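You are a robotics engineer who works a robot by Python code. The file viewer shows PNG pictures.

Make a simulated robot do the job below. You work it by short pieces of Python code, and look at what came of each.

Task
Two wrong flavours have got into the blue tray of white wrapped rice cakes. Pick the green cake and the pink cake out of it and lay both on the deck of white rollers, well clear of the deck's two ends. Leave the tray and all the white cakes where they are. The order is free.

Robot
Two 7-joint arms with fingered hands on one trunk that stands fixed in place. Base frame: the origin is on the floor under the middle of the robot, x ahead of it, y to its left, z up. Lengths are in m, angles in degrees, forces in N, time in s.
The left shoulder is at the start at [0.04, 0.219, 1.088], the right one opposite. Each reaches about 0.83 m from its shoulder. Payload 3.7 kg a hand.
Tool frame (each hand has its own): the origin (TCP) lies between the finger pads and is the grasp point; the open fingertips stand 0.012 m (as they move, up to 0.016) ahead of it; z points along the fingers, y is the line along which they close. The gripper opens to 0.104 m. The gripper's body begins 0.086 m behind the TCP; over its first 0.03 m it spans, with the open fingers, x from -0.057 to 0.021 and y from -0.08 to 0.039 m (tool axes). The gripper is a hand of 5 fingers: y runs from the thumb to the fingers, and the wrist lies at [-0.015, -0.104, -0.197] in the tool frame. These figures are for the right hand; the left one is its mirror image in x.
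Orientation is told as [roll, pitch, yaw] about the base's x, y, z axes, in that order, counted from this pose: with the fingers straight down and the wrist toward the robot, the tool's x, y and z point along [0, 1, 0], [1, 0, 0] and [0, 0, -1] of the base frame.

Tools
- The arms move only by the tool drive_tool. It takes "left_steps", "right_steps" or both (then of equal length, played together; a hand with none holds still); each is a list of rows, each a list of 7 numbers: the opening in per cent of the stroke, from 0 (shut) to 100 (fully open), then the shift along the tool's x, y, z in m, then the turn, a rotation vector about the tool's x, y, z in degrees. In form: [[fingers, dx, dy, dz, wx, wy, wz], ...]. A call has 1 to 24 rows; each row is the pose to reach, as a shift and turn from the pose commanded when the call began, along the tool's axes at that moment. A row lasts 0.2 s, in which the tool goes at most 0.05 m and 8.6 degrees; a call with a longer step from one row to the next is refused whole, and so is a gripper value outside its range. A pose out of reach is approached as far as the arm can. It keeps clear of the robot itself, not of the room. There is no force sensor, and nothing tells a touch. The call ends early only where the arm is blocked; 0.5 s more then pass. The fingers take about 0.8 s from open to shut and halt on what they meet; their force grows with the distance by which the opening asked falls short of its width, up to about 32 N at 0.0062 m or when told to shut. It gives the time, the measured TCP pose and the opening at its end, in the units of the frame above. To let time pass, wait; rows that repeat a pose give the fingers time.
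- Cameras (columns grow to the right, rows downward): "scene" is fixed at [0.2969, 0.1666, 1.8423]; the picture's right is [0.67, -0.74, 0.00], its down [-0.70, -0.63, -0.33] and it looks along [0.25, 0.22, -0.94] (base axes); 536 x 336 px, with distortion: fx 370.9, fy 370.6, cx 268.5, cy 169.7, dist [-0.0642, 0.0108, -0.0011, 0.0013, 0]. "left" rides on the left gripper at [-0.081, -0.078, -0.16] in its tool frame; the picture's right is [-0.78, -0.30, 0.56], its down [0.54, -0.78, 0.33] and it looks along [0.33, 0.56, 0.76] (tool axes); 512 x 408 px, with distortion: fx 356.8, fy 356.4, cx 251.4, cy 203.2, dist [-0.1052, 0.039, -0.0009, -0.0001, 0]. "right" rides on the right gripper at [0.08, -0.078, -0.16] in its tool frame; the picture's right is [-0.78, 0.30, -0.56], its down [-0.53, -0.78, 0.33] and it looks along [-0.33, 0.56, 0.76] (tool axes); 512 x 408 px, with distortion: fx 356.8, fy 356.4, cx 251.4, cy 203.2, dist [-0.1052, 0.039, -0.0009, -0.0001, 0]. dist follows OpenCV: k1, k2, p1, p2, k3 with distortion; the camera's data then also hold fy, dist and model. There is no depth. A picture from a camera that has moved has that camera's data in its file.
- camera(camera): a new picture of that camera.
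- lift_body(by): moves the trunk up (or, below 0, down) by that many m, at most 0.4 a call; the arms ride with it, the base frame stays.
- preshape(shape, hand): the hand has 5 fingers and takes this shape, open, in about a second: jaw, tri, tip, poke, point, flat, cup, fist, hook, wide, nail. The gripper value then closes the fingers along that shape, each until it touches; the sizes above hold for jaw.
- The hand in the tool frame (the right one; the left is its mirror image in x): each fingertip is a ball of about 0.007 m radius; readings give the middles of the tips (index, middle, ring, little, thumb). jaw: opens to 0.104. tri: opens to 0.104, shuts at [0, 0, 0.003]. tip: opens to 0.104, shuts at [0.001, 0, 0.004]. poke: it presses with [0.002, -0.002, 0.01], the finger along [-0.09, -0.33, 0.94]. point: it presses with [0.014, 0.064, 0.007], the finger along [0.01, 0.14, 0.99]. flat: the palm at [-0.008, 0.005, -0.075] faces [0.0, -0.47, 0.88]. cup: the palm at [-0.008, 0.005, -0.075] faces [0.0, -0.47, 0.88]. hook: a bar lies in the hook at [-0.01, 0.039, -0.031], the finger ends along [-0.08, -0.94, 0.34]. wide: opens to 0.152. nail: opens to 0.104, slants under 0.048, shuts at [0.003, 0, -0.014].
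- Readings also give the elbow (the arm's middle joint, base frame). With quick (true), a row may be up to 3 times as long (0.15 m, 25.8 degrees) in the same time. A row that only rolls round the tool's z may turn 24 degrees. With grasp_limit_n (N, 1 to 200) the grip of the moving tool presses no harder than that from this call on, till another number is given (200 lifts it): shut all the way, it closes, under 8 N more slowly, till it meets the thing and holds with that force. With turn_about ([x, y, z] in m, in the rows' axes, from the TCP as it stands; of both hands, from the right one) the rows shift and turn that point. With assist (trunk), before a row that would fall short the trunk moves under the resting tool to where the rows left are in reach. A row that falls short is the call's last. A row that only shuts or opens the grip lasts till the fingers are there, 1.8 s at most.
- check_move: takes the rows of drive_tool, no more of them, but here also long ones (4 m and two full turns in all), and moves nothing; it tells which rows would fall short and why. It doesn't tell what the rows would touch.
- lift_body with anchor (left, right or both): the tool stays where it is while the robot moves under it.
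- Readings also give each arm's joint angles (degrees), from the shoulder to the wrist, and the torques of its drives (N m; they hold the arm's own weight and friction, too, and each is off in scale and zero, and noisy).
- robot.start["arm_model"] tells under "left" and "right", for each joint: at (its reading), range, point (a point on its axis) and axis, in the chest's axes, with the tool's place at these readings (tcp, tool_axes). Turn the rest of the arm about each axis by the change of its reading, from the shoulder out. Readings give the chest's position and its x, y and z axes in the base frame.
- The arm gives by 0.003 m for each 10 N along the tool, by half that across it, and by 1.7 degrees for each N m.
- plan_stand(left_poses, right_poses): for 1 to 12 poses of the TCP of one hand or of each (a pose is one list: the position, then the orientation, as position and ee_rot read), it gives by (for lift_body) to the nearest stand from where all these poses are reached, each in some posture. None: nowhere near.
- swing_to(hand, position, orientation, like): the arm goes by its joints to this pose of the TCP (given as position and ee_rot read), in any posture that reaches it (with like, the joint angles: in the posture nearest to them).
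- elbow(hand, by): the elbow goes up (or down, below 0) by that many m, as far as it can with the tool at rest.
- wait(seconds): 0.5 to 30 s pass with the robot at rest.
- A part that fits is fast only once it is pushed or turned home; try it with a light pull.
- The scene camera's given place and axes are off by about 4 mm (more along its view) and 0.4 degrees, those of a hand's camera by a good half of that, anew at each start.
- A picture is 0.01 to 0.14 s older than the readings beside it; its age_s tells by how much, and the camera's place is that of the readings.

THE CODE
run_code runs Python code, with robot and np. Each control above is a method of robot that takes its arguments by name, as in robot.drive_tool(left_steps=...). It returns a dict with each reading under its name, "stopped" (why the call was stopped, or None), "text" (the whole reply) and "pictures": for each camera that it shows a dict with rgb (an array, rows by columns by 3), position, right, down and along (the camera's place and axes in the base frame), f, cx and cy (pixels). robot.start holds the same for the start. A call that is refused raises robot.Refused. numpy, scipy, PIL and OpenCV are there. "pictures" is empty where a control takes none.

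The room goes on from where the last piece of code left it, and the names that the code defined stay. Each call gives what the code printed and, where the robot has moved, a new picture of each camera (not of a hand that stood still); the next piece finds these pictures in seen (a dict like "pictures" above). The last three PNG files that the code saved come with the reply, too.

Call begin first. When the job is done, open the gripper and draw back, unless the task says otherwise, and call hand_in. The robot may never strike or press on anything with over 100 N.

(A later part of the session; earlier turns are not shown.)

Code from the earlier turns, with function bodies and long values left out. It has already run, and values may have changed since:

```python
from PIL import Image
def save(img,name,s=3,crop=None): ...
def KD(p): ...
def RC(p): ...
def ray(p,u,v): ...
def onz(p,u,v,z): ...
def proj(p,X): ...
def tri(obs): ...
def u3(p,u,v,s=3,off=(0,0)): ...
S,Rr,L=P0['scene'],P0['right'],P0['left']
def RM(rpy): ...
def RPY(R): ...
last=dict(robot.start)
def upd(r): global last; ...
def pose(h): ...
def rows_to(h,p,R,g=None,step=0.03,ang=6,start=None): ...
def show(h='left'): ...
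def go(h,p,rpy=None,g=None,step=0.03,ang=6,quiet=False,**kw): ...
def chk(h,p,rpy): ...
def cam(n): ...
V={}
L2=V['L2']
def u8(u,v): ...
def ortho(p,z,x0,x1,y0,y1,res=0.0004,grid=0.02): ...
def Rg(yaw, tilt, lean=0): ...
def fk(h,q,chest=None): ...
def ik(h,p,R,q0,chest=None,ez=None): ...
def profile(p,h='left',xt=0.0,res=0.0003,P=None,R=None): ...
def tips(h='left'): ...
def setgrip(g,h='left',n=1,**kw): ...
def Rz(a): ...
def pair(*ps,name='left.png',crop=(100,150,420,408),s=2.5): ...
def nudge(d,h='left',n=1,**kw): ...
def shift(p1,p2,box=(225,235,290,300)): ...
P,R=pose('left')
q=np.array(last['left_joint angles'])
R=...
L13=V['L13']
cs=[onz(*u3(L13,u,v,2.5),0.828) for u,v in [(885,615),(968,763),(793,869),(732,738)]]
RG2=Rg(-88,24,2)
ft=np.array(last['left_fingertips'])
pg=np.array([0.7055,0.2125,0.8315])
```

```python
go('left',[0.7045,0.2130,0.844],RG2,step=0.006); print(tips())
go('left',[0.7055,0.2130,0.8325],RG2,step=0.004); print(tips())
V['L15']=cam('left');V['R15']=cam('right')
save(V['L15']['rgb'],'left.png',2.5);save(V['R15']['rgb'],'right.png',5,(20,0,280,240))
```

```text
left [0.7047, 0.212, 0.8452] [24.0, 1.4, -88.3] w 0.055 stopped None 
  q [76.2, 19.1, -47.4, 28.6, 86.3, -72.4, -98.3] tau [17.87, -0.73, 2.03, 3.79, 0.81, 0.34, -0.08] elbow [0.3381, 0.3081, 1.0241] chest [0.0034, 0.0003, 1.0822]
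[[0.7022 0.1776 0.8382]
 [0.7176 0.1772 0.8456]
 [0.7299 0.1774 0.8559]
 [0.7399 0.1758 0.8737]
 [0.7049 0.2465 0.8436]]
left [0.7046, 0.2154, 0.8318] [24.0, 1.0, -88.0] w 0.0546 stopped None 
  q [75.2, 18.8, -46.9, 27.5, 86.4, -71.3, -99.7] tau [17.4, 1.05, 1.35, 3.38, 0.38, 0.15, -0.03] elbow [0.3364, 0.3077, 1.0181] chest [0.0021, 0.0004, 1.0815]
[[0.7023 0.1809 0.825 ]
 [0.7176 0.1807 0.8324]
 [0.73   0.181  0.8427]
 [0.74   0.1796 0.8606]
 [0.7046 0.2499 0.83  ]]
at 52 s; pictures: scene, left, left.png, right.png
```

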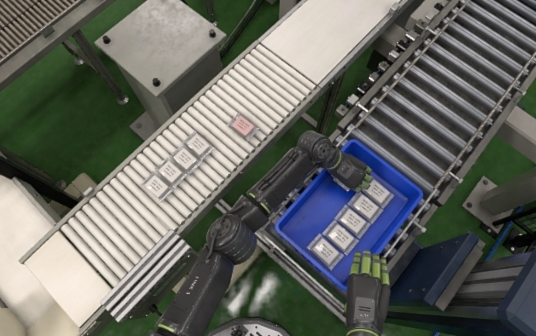

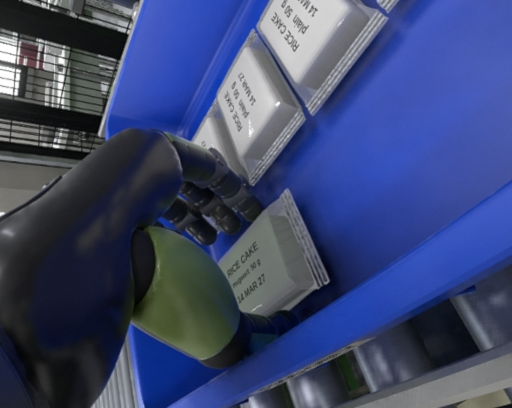

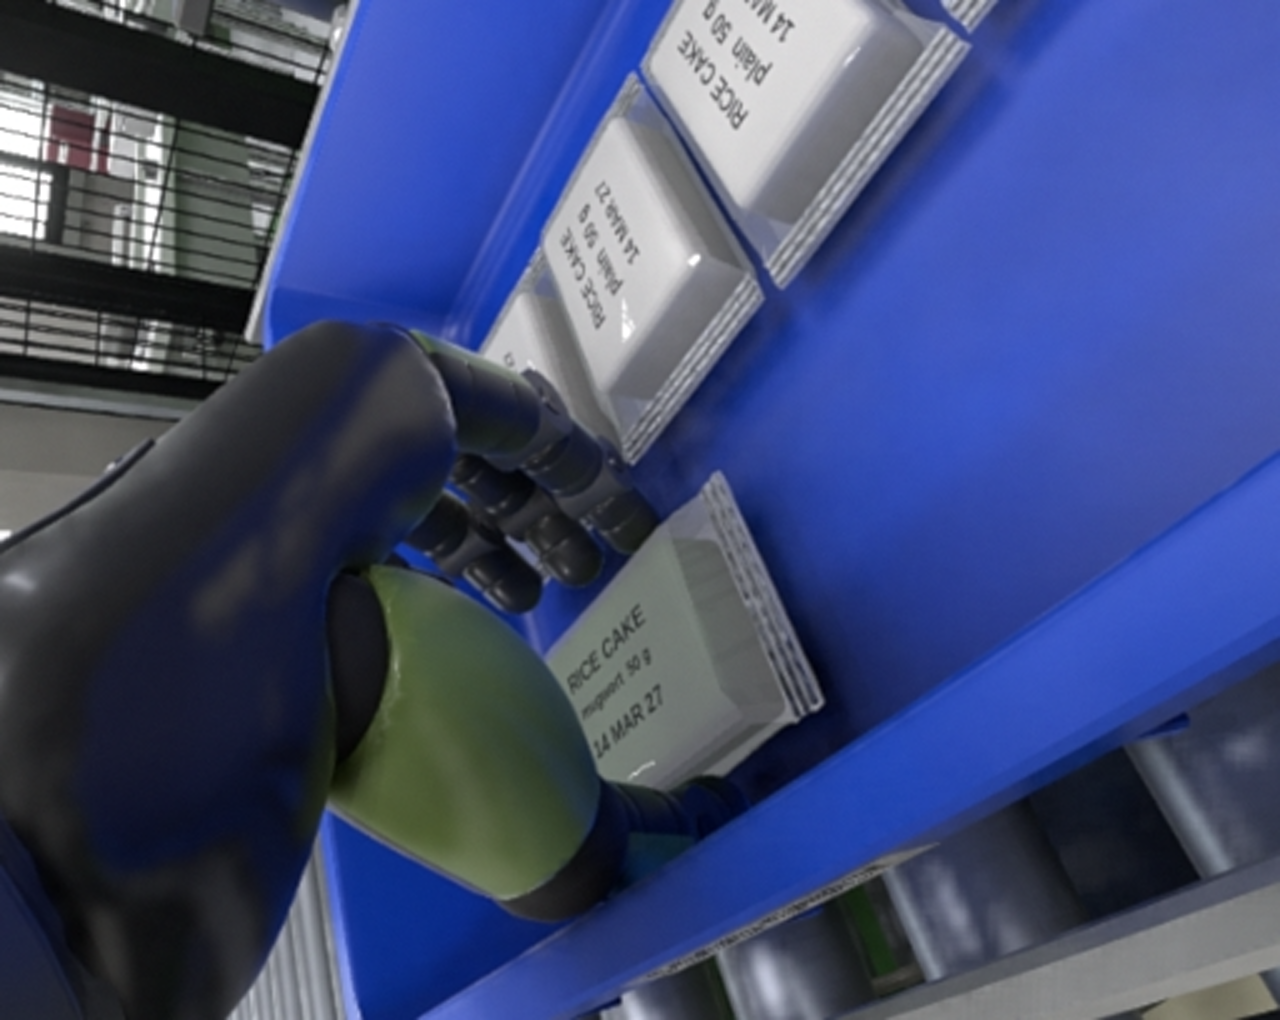

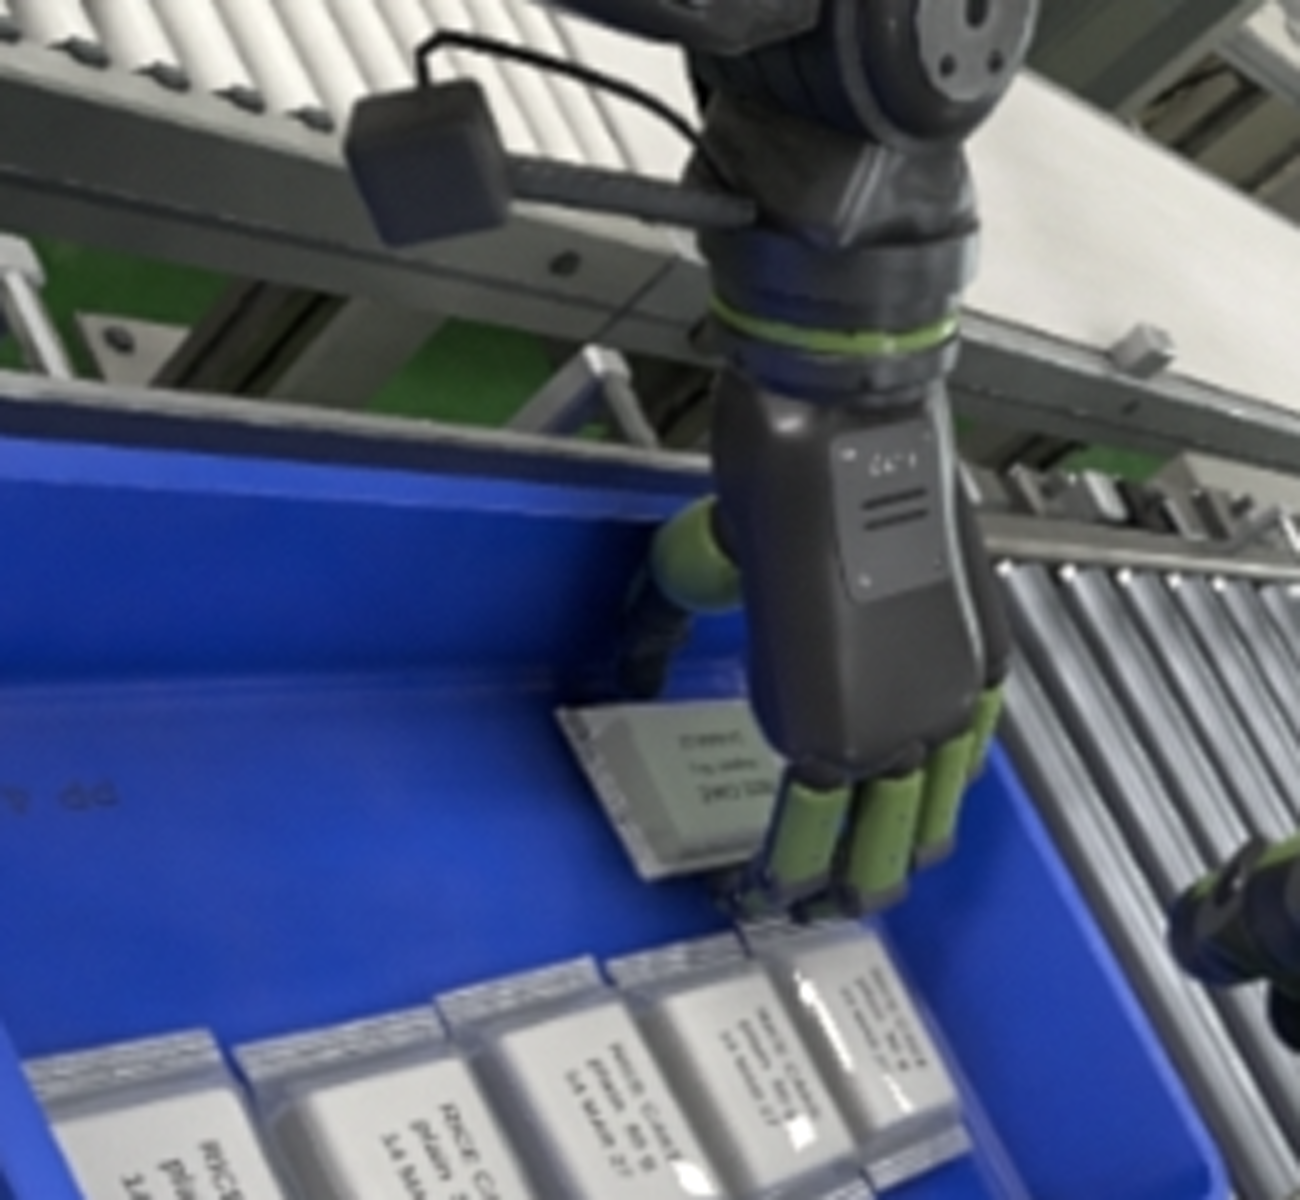

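```python
setgrip(0,grasp_limit_n=7,n=3)
a=cam('left'); PG2,RGm=pose('left')
nudge([-0.002,-0.002,0.02],n=4); print(tips())
b=cam('left');V['R16']=cam('right')
pair(a,b);save(V['R16']['rgb'],'right.png',5,(20,0,280,240))
```

```text
left [0.7048, 0.2148, 0.8318] [24.0, 1.0, -88.1] w 0.0463 stopped None 
  q [75.2, 18.8, -46.9, 27.4, 86.4, -71.4, -99.8] tau [17.05, -0.45, 1.42, 4.0, 0.71, 0.23, 0.0] elbow [0.3369, 0.3086, 1.0189] chest [0.0021, 0.0007, 1.0815]
[[0.7021 0.1829 0.8255]
 [0.7179 0.1843 0.8324]
 [0.73   0.1905 0.8423]
 [0.7399 0.1888 0.8608]
 [0.7047 0.2458 0.8299]]
left [0.7039, 0.2134, 0.8511] [24.1, 1.1, -88.1] w 0.0463 stopped None 
  q [76.6, 20.3, -49.8, 30.6, 88.5, -72.1, -96.7] tau [18.02, 0.2, 2.3, 4.07, 0.82, 0.24, -0.03] elbow [0.3359, 0.3157, 1.0237] chest [0.0038, -0.0004, 1.0819]
[[0.7004 0.181  0.8441]
 [0.717  0.1829 0.8516]
 [0.7291 0.1891 0.8616]
 [0.7389 0.1874 0.8801]
 [0.7038 0.2444 0.8493]]
at 55 s; pictures: scene, left, left.png, right.png
```

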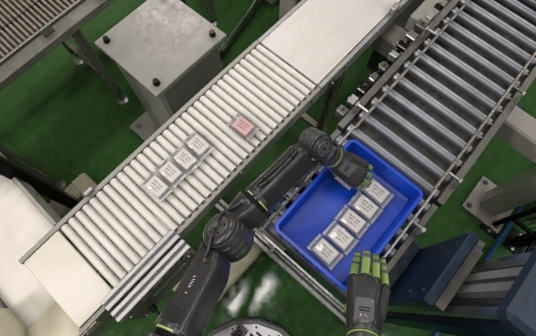

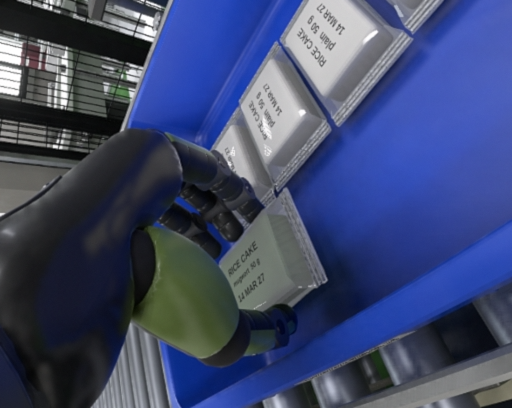

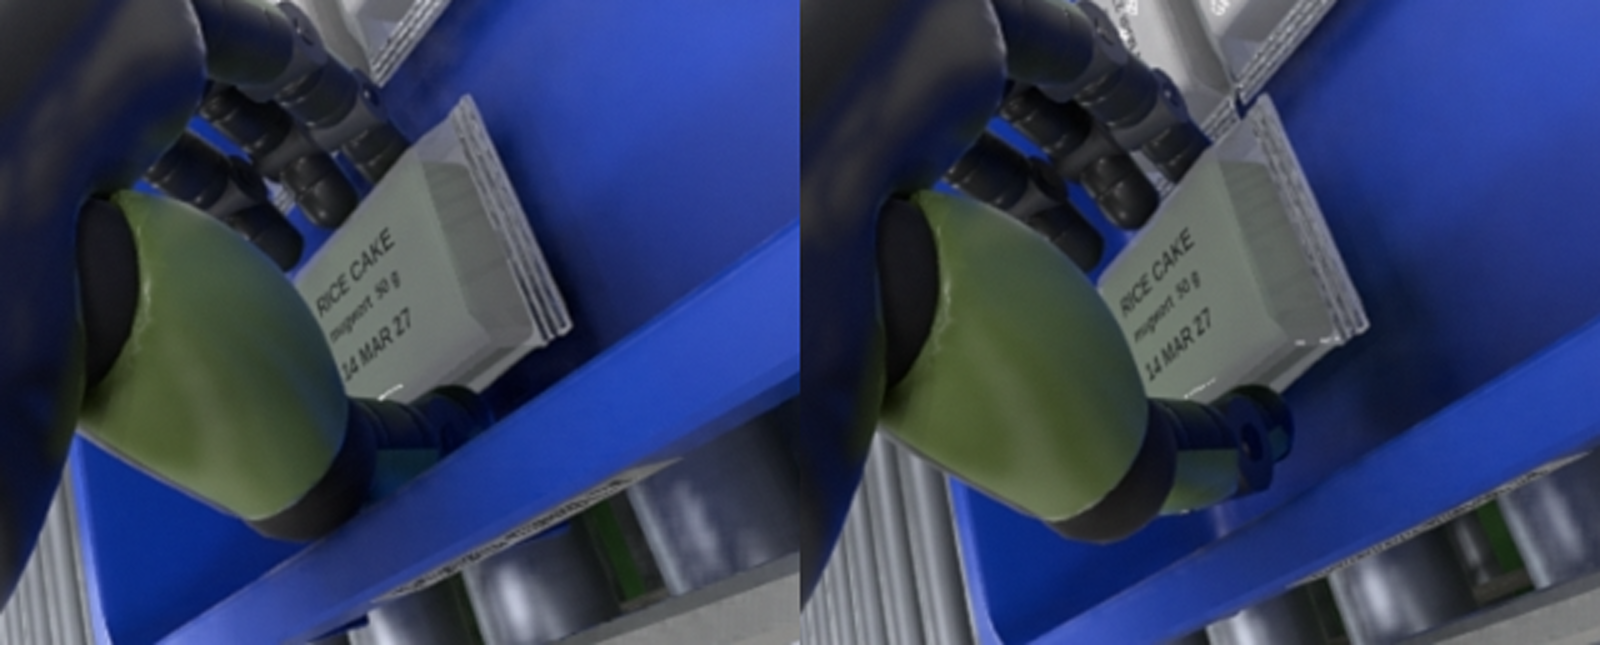

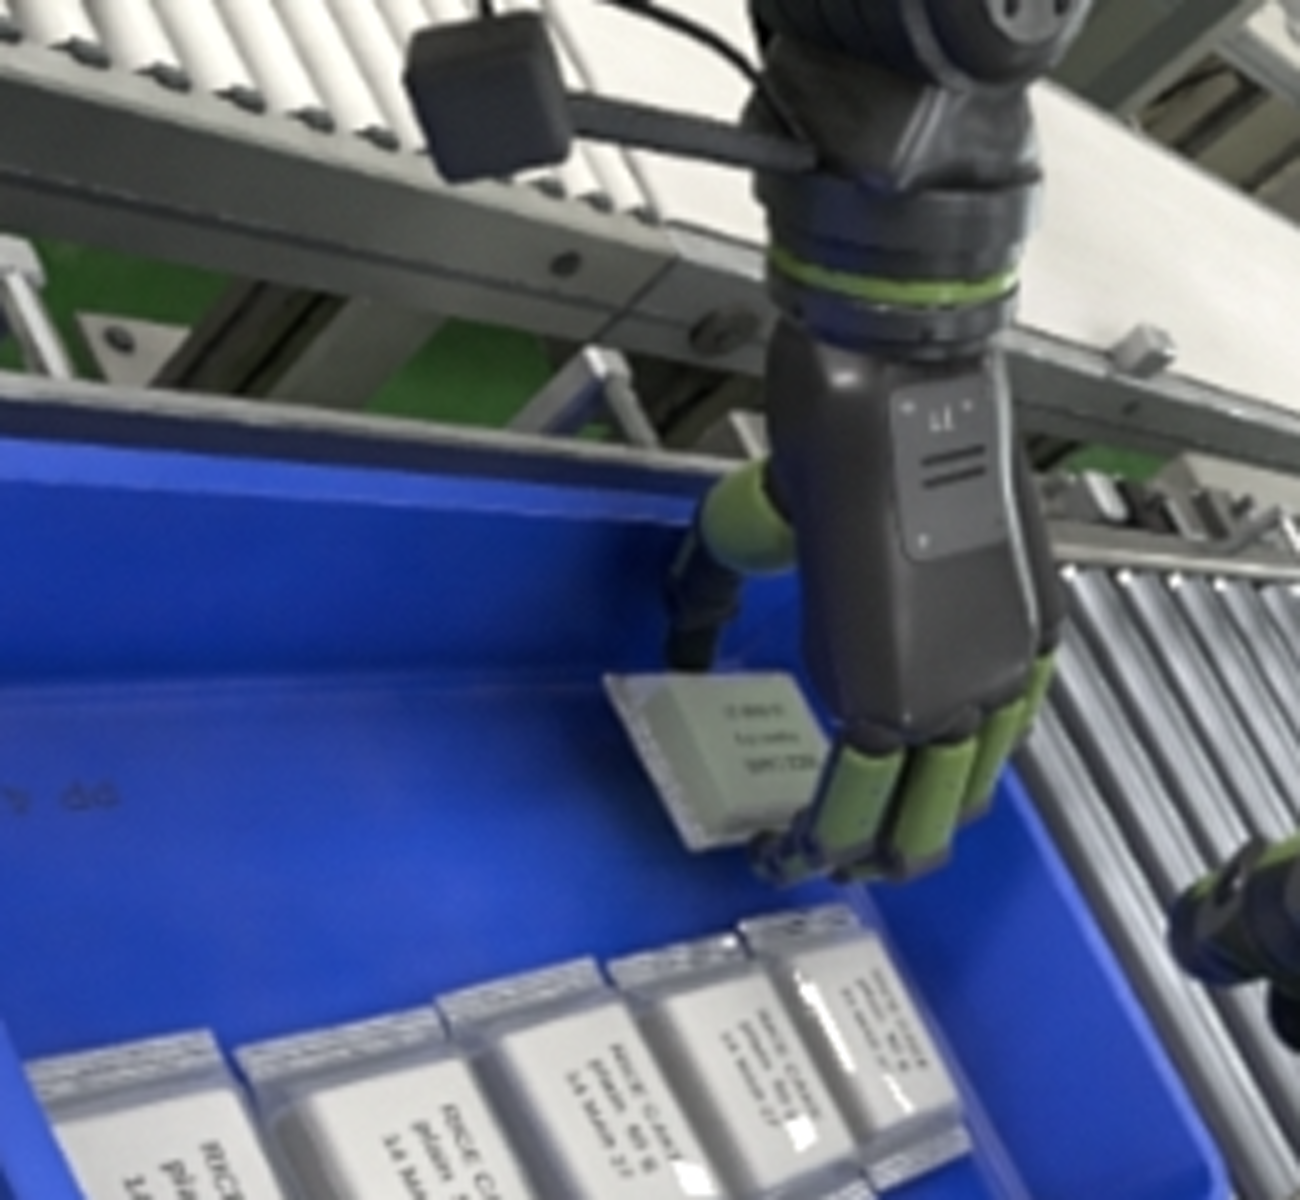

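```python
go('left',[0.685,0.209,0.95],RGm,step=0.014)
c=cam('left'); print(shift(b,c))
RP2=Rz(90)@RGm
go('left',[0.60,0.40,0.96],Rz(45)@RGm,step=0.02,ang=5)
d=cam('left'); print(shift(b,d))
chk('left',[0.595,0.645,0.92],RPY(RP2))
chk('left',[0.602,0.655,0.82],RPY(RP2))
cs=[onz(*u3(V['L12'],u,v,2.5),0.816) for u,v in [(851,545),(930,678),(720,797),(665,670)]]
print('pink',np.array(cs),np.mean(cs,0))
```

```text
left [0.6848, 0.2088, 0.9492] [23.7, 0.6, -88.1] w 0.0463 stopped None 
  q [82.0, 24.8, -48.3, 43.1, 87.0, -80.3, -83.9] tau [17.68, -0.66, 3.06, 3.56, 0.82, 0.37, -0.08] elbow [0.334, 0.3363, 1.054] chest [0.0038, -0.0002, 1.0819]
((0.008956080873545602, -0.002840995286277348), 0.9138108668503938)
left [0.5997, 0.4023, 0.9623] [24.1, 1.2, -43.1] w 0.0463 stopped None 
  q [71.9, 58.5, -48.9, 81.9, 73.8, -71.3, -34.4] tau [13.0, 1.74, 4.85, 1.51, 0.07, 0.7, -0.1] elbow [0.214, 0.4811, 1.0392] chest [0.0027, 0.0016, 1.0803]
((0.08398414006664723, 0.021601514290104262), 0.9232469592933301)
every row is in reach
left fingertips at the last pose, as now bent (base frame): [[0.627, 0.639, 0.912], [0.624, 0.656, 0.919], [0.619, 0.668, 0.93], [0.621, 0.678, 0.948], [0.564, 0.643, 0.917]]
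every row is in reach
left fingertips at the last pose, as now bent (base frame): [[0.634, 0.649, 0.812], [0.632, 0.666, 0.82], [0.627, 0.678, 0.83], [0.628, 0.688, 0.848], [0.571, 0.653, 0.817]]
pink [[0.654  0.5095 0.816 ]
 [0.6008 0.5067 0.816 ]
 [0.5988 0.5925 0.816 ]
 [0.651  0.5955 0.816 ]] [0.6262 0.551  0.816 ]
at 60 s; pictures: scene, left
```

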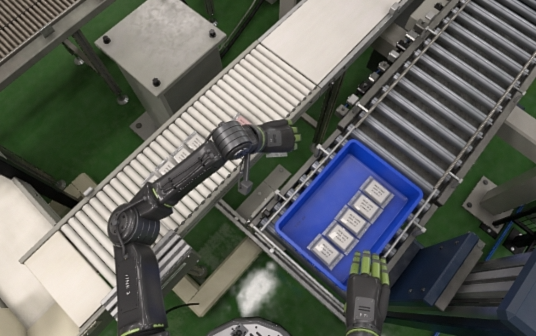

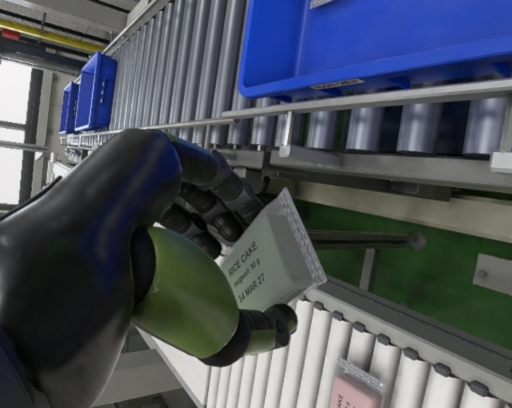

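```python
go('left',[0.577,0.64,0.92],RP2,step=0.02,ang=5)
go('left',[0.577,0.648,0.85],RP2,step=0.015)
go('left',[0.577,0.648,0.827],RP2,step=0.006); print(tips())
e=cam('left'); print(shift(b,e)); save(e['rgb'],'left.png',2.5)
```

```text
left [0.5775, 0.6385, 0.9188] [23.8, 0.6, 1.9] w 0.0452 stopped None 
  q [71.7, 62.0, -50.2, 56.1, 55.1, -63.8, -16.2] tau [11.66, 3.9, 3.63, 2.7, -0.37, 0.79, 0.0] elbow [0.1999, 0.4937, 1.0432] chest [0.0017, 0.0019, 1.0827]
left [0.5747, 0.6475, 0.8511] [24.2, 1.0, 1.7] w 0.0456 stopped None 
  q [63.7, 61.3, -50.2, 53.4, 55.7, -55.1, -15.7] tau [11.8, 5.18, 3.81, 2.41, -0.24, 0.68, -0.07] elbow [0.1915, 0.4911, 1.0206] chest [0.0014, 0.0018, 1.0827]
left [0.5785, 0.6479, 0.8264] [24.2, 1.0, 1.9] w 0.0456 stopped None 
  q [61.6, 59.8, -50.1, 50.9, 55.6, -52.0, -16.1] tau [11.81, 5.98, 3.48, 2.65, -0.33, 0.77, -0.02] elbow [0.1989, 0.4851, 1.0116] chest [0.0015, 0.0018, 1.0827]
[[0.6115 0.6455 0.8197]
 [0.6072 0.6596 0.8278]
 [0.6028 0.673  0.837 ]
 [0.6045 0.6829 0.8555]
 [0.5483 0.6483 0.8243]]
((0.28438873977886203, 0.8207009714491491), 0.312968886192934)
at 66 s; pictures: scene, left, left.png
```

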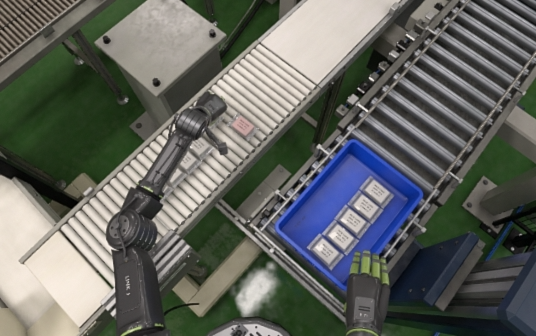

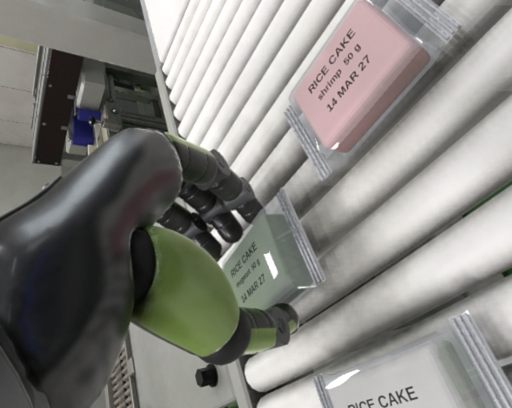

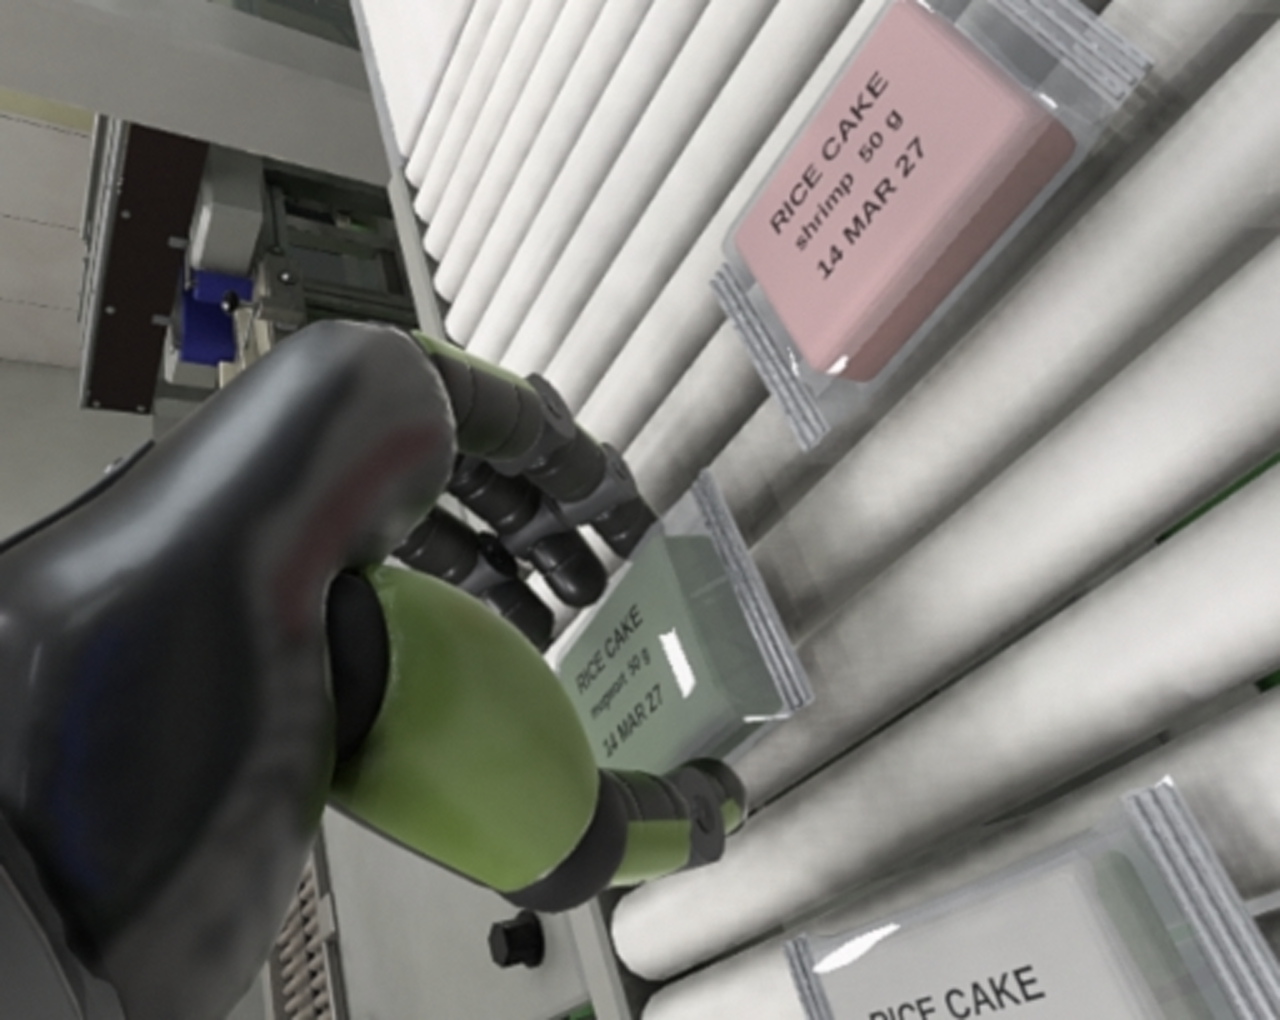

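```python
nudge([0,0,-0.0045],n=2)
nudge([0,0,-0.002])
f=cam('left')
nudge([0,0,-0.0015])
g=cam('left'); pair(e,f,g,s=1.8); print(shift(e,f),shift(e,g))
```

```text
left [0.5781, 0.649, 0.8213] [24.2, 1.0, 1.9] w 0.045 stopped None 
  q [61.1, 59.6, -50.1, 50.5, 55.6, -51.4, -16.1] tau [12.1, 5.07, 3.54, 2.29, -0.26, 0.76, -0.09] elbow [0.1957, 0.4854, 1.0106] chest [0.0015, 0.0019, 1.0827]
left [0.578, 0.6491, 0.8196] [24.2, 1.0, 1.9] w 0.045 stopped None 
  q [60.8, 59.6, -50.1, 50.7, 55.6, -51.2, -16.0] tau [11.78, 5.42, 3.49, 2.04, -0.27, 0.72, -0.02] elbow [0.199, 0.4842, 1.0089] chest [0.0014, 0.0018, 1.0827]
left [0.5788, 0.6475, 0.8173] [23.9, 0.9, 2.4] w 0.0462 stopped None 
  q [60.6, 59.5, -50.0, 50.5, 55.5, -51.0, -15.3] tau [11.2, 5.95, 3.36, 2.63, -0.16, 0.51, -0.08] elbow [0.199, 0.4842, 1.0089] chest [0.0014, 0.0018, 1.0827]
((2.045625988259758, 0.7289696073557792), 0.07334861085738664) ((-1.451348222440302, -0.8991698659920004), 0.15944336777851906)
at 68 s; pictures: scene, left, left.png
```

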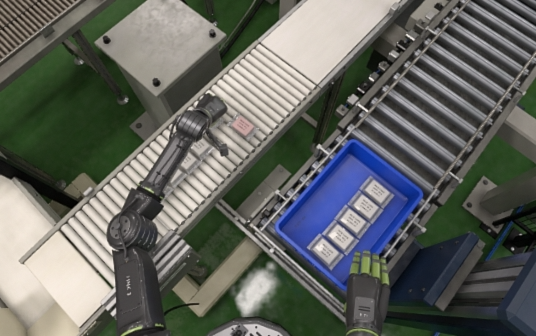

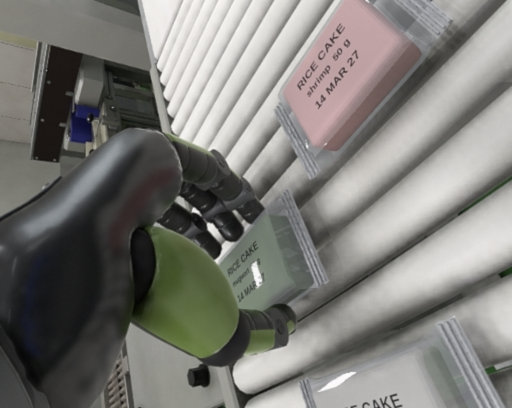

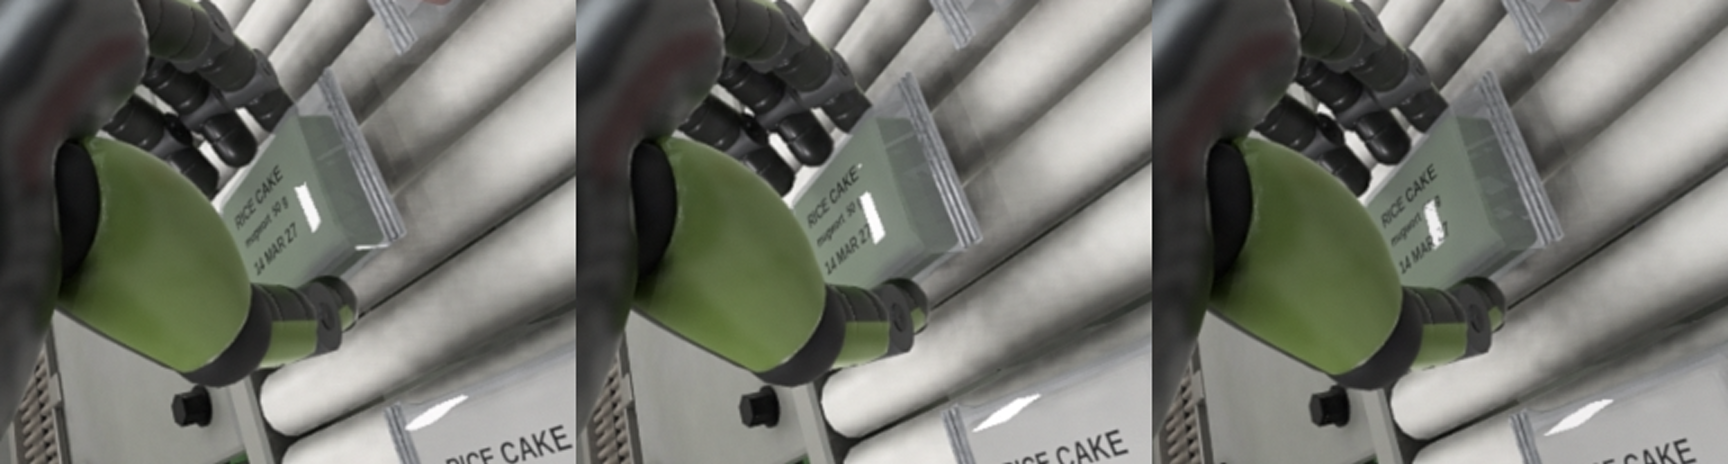

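```python
nudge([0,0,0.001])
setgrip(52,n=2); setgrip(60,n=2)
nudge([0,-0.003,0.045],n=5)
go('left',[0.56,0.61,0.95],step=0.025)
V['L20']=cam('left'); save(V['L20']['rgb'],'left.png',2.5)
```

```text
left [0.5786, 0.6479, 0.8196] [24.0, 0.9, 2.3] w 0.046 stopped None 
  q [60.7, 59.5, -50.0, 50.5, 55.5, -51.1, -15.6] tau [11.95, 5.11, 3.53, 2.05, -0.16, 0.58, -0.07] elbow [0.199, 0.4842, 1.0089] chest [0.0014, 0.0017, 1.0827]
left [0.5788, 0.6479, 0.8196] [24.0, 0.9, 2.3] w 0.0539 stopped None 
  q [60.8, 59.5, -50.0, 50.4, 55.5, -51.1, -15.6] tau [11.83, 5.4, 3.48, 2.27, -0.21, 0.69, -0.03] elbow [0.199, 0.4842, 1.0089] chest [0.0014, 0.0018, 1.0827]
[[0.6132 0.6448 0.8129]
 [0.6116 0.6607 0.8203]
 [0.6121 0.6738 0.831 ]
 [0.6148 0.6837 0.8481]
 [0.5432 0.6472 0.8175]]
left [0.5787, 0.6479, 0.8195] [24.0, 0.9, 2.3] w 0.0619 stopped None 
  q [60.8, 59.5, -50.0, 50.4, 55.5, -51.1, -15.6] tau [11.84, 5.65, 3.48, 2.34, -0.2, 0.67, -0.03] elbow [0.199, 0.4842, 1.0089] chest [0.0014, 0.0018, 1.0827]
[[0.6172 0.6458 0.8123]
 [0.6158 0.6607 0.8206]
 [0.6161 0.6745 0.8303]
 [0.6192 0.6834 0.8485]
 [0.5387 0.6476 0.8173]]
left [0.5788, 0.645, 0.8644] [24.0, 0.9, 2.3] w 0.0619 stopped None 
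  q [65.1, 60.6, -49.0, 53.1, 54.8, -57.2, -16.1] tau [11.83, 5.04, 3.61, 2.56, -0.14, 0.63, -0.09] elbow [0.2028, 0.487, 1.0239] chest [0.0014, 0.0016, 1.0827]
left [0.5601, 0.6093, 0.9504] [24.0, 0.9, 2.3] w 0.0619 stopped None 
  q [70.4, 65.4, -47.7, 68.0, 53.2, -71.0, -9.5] tau [11.67, 3.02, 4.22, 1.99, -0.32, 0.58, -0.09] elbow [0.1814, 0.4993, 1.053] chest [0.0021, 0.0022, 1.0878]
at 73 s; pictures: scene, left, left.png
```

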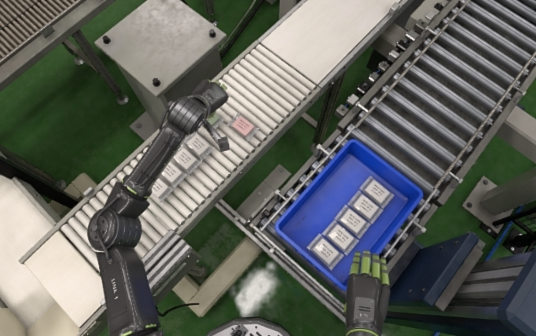

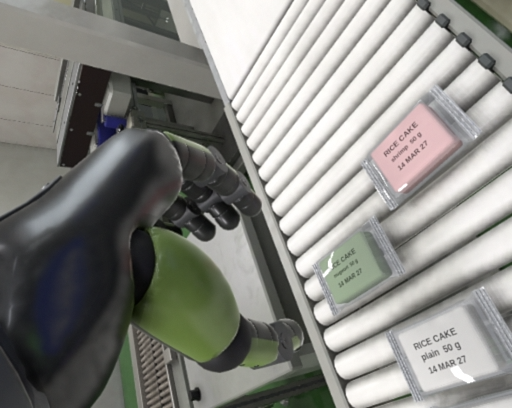

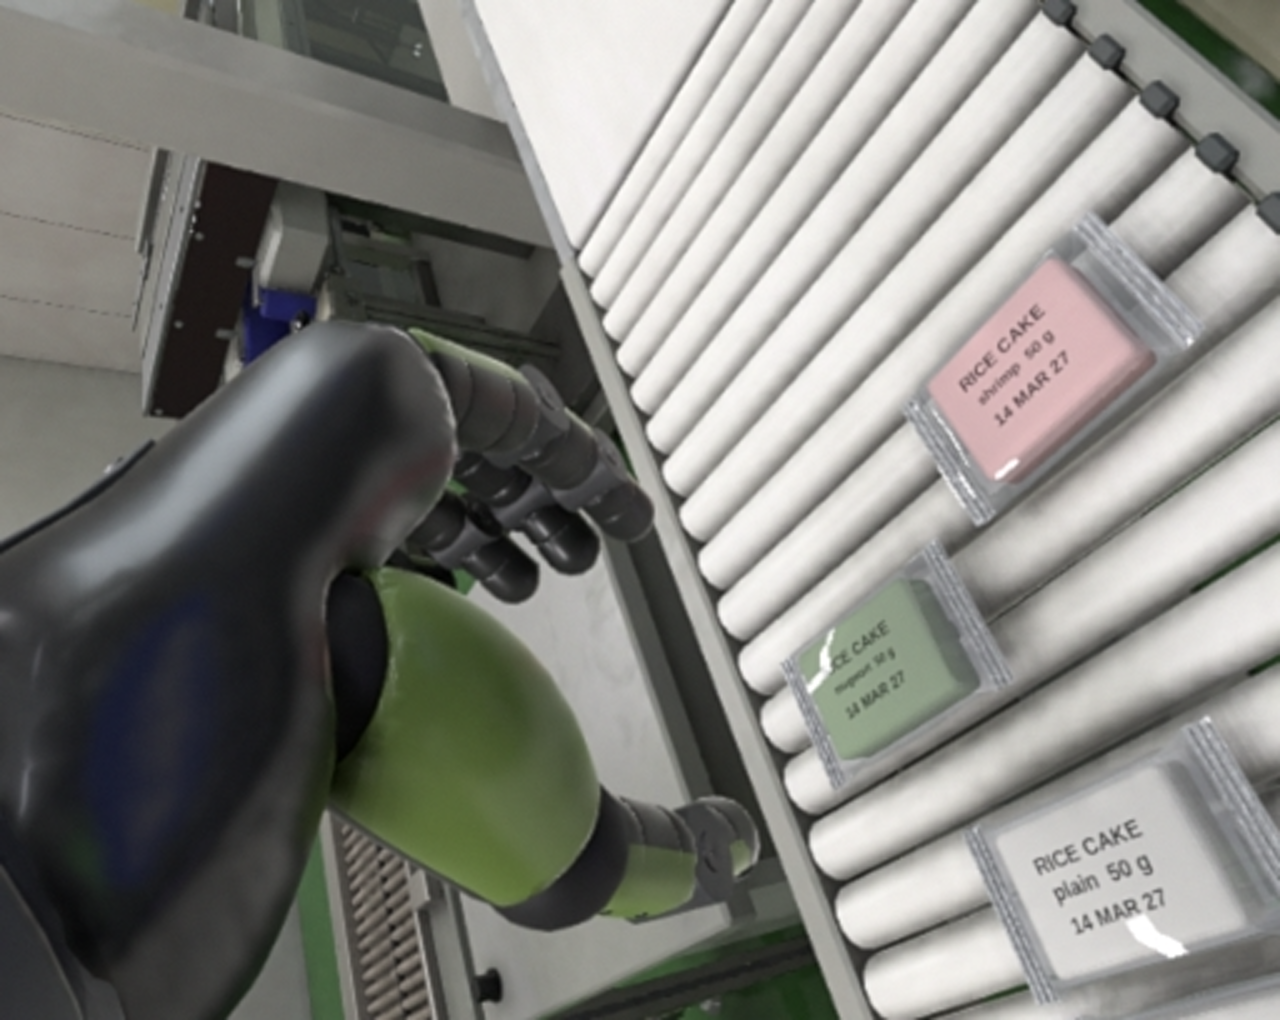

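```python
chk('left',[0.46,0.34,1.04],[0,0,-15])
go('left',[0.46,0.34,1.04],[0,0,-15],g=100,step=0.03)
upd(robot.wait(seconds=3))
SF=cam('scene'); LF=cam('left')
Image.fromarray(np.hstack([ortho(p,0.82,0.0,0.95,0.0,0.80,0.0011,0.1) for p in (V['S3'],SF)])).save('o1.png')
save(SF['rgb'],'scene.png',3)
print('tray shift px',shift(S,SF,(335,165,400,260)))
for n,uv in [('pink',[(1088,212),(1203,330),(980,526),(903,404)]),('green',[(937,537),(1013,682),(838,791),(782,661)])]:
    cs=np.array([onz(*u3(V['L20'],u,v,2.5),0.816) for u,v in uv]); print(n,cs.mean(0),cs.min(0),cs.max(0))
```

```text
every row is in reach
left fingertips at the last pose, as now bent (base frame): [[0.494, 0.326, 1.036], [0.498, 0.342, 1.037], [0.503, 0.358, 1.04], [0.51, 0.372, 1.053], [0.421, 0.352, 1.037]]
left [0.4586, 0.3407, 1.0393] [-0.3, 0.2, -15.3] w 0.0967 stopped None 
  q [71.2, 69.0, -36.4, 108.6, 82.1, -91.3, 18.2] tau [8.51, 2.45, 4.11, -0.34, -0.33, 0.71, -0.11] elbow [0.1651, 0.5117, 1.0649] chest [0.0015, 0.0021, 1.0886]
tray shift px ((-0.012307078503170032, -0.06824851234357254), 0.9256582342916064)
pink [0.6242 0.5519 0.816 ] [0.5962 0.5089 0.816 ] [0.6515 0.5945 0.816 ]
green [0.5764 0.6514 0.816 ] [0.5496 0.6086 0.816 ] [0.6034 0.6937 0.816 ]
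at 80 s; pictures: scene, left, o1.png, scene.png
```

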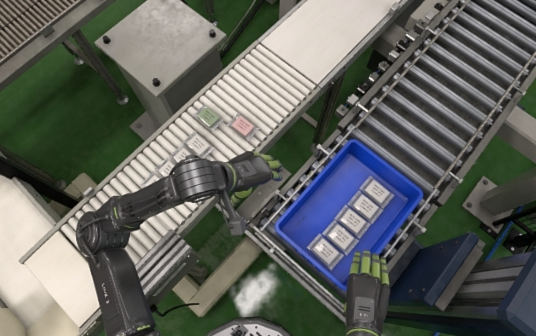

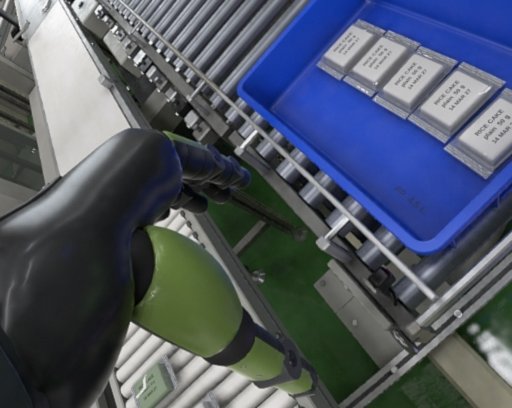

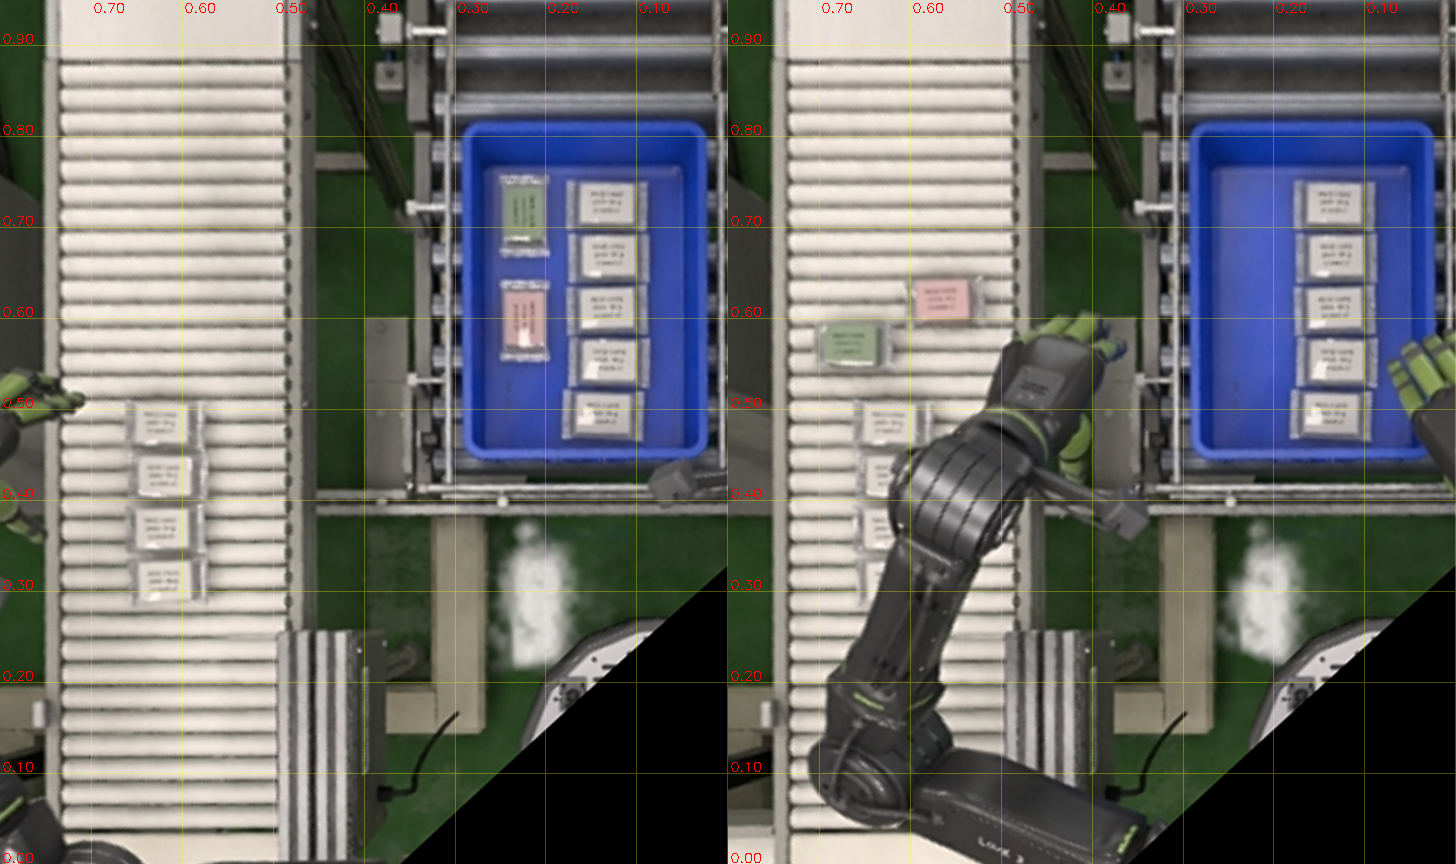

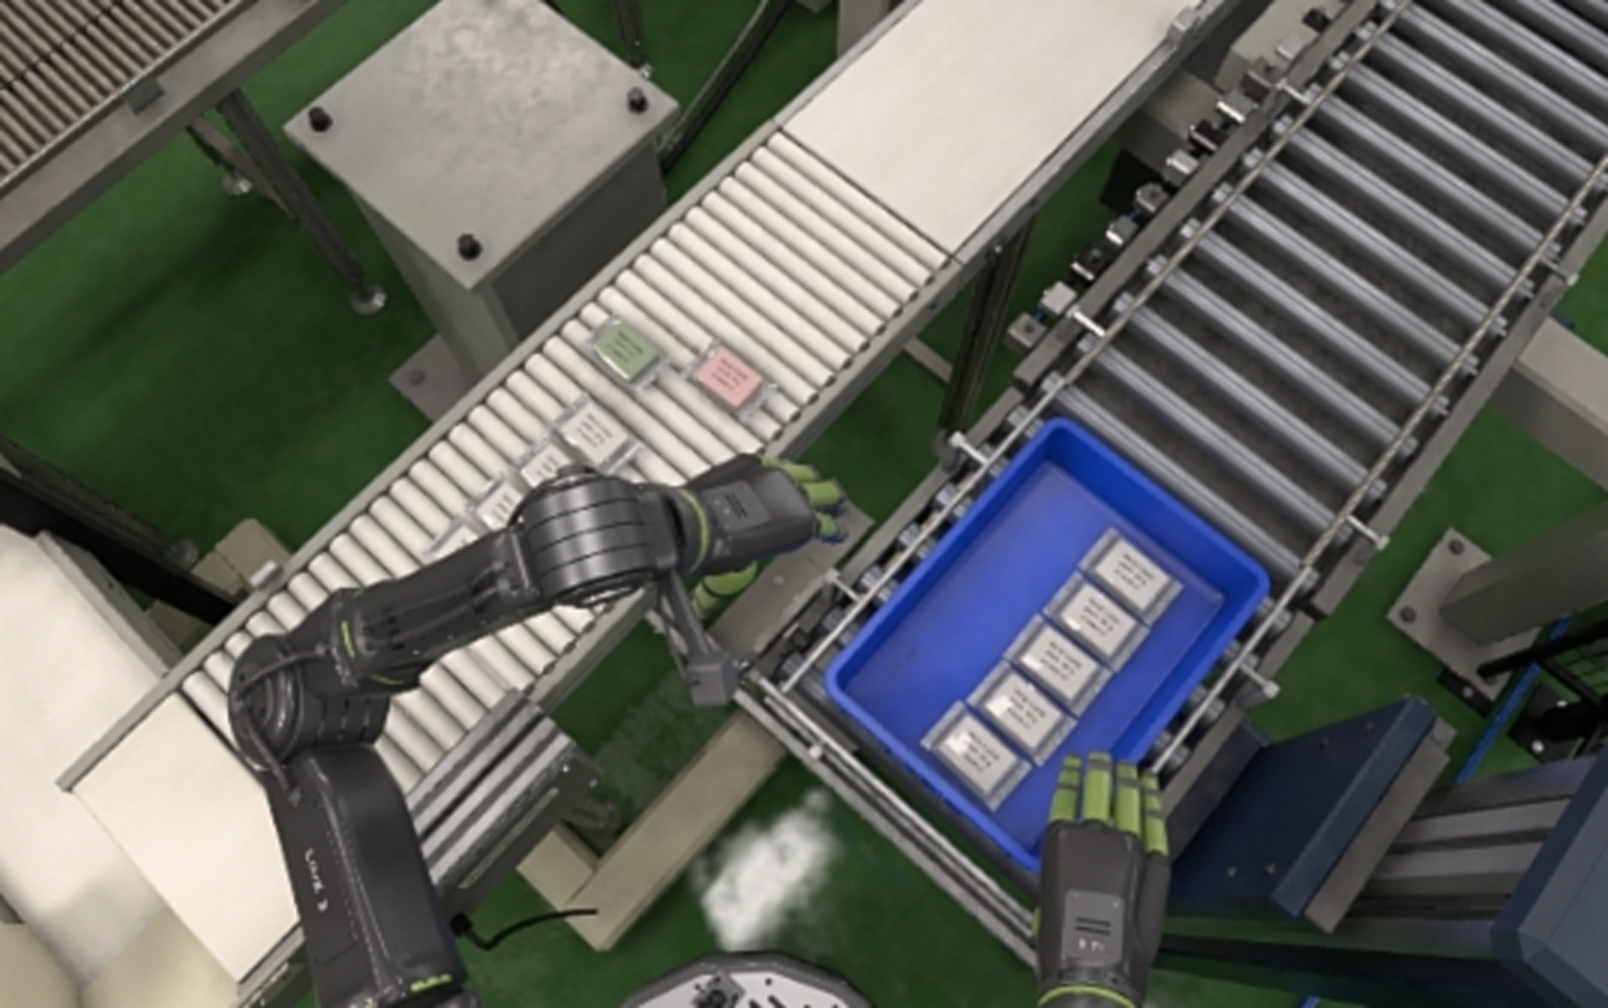

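Request:
hand_in()

```text
Handed in.
```

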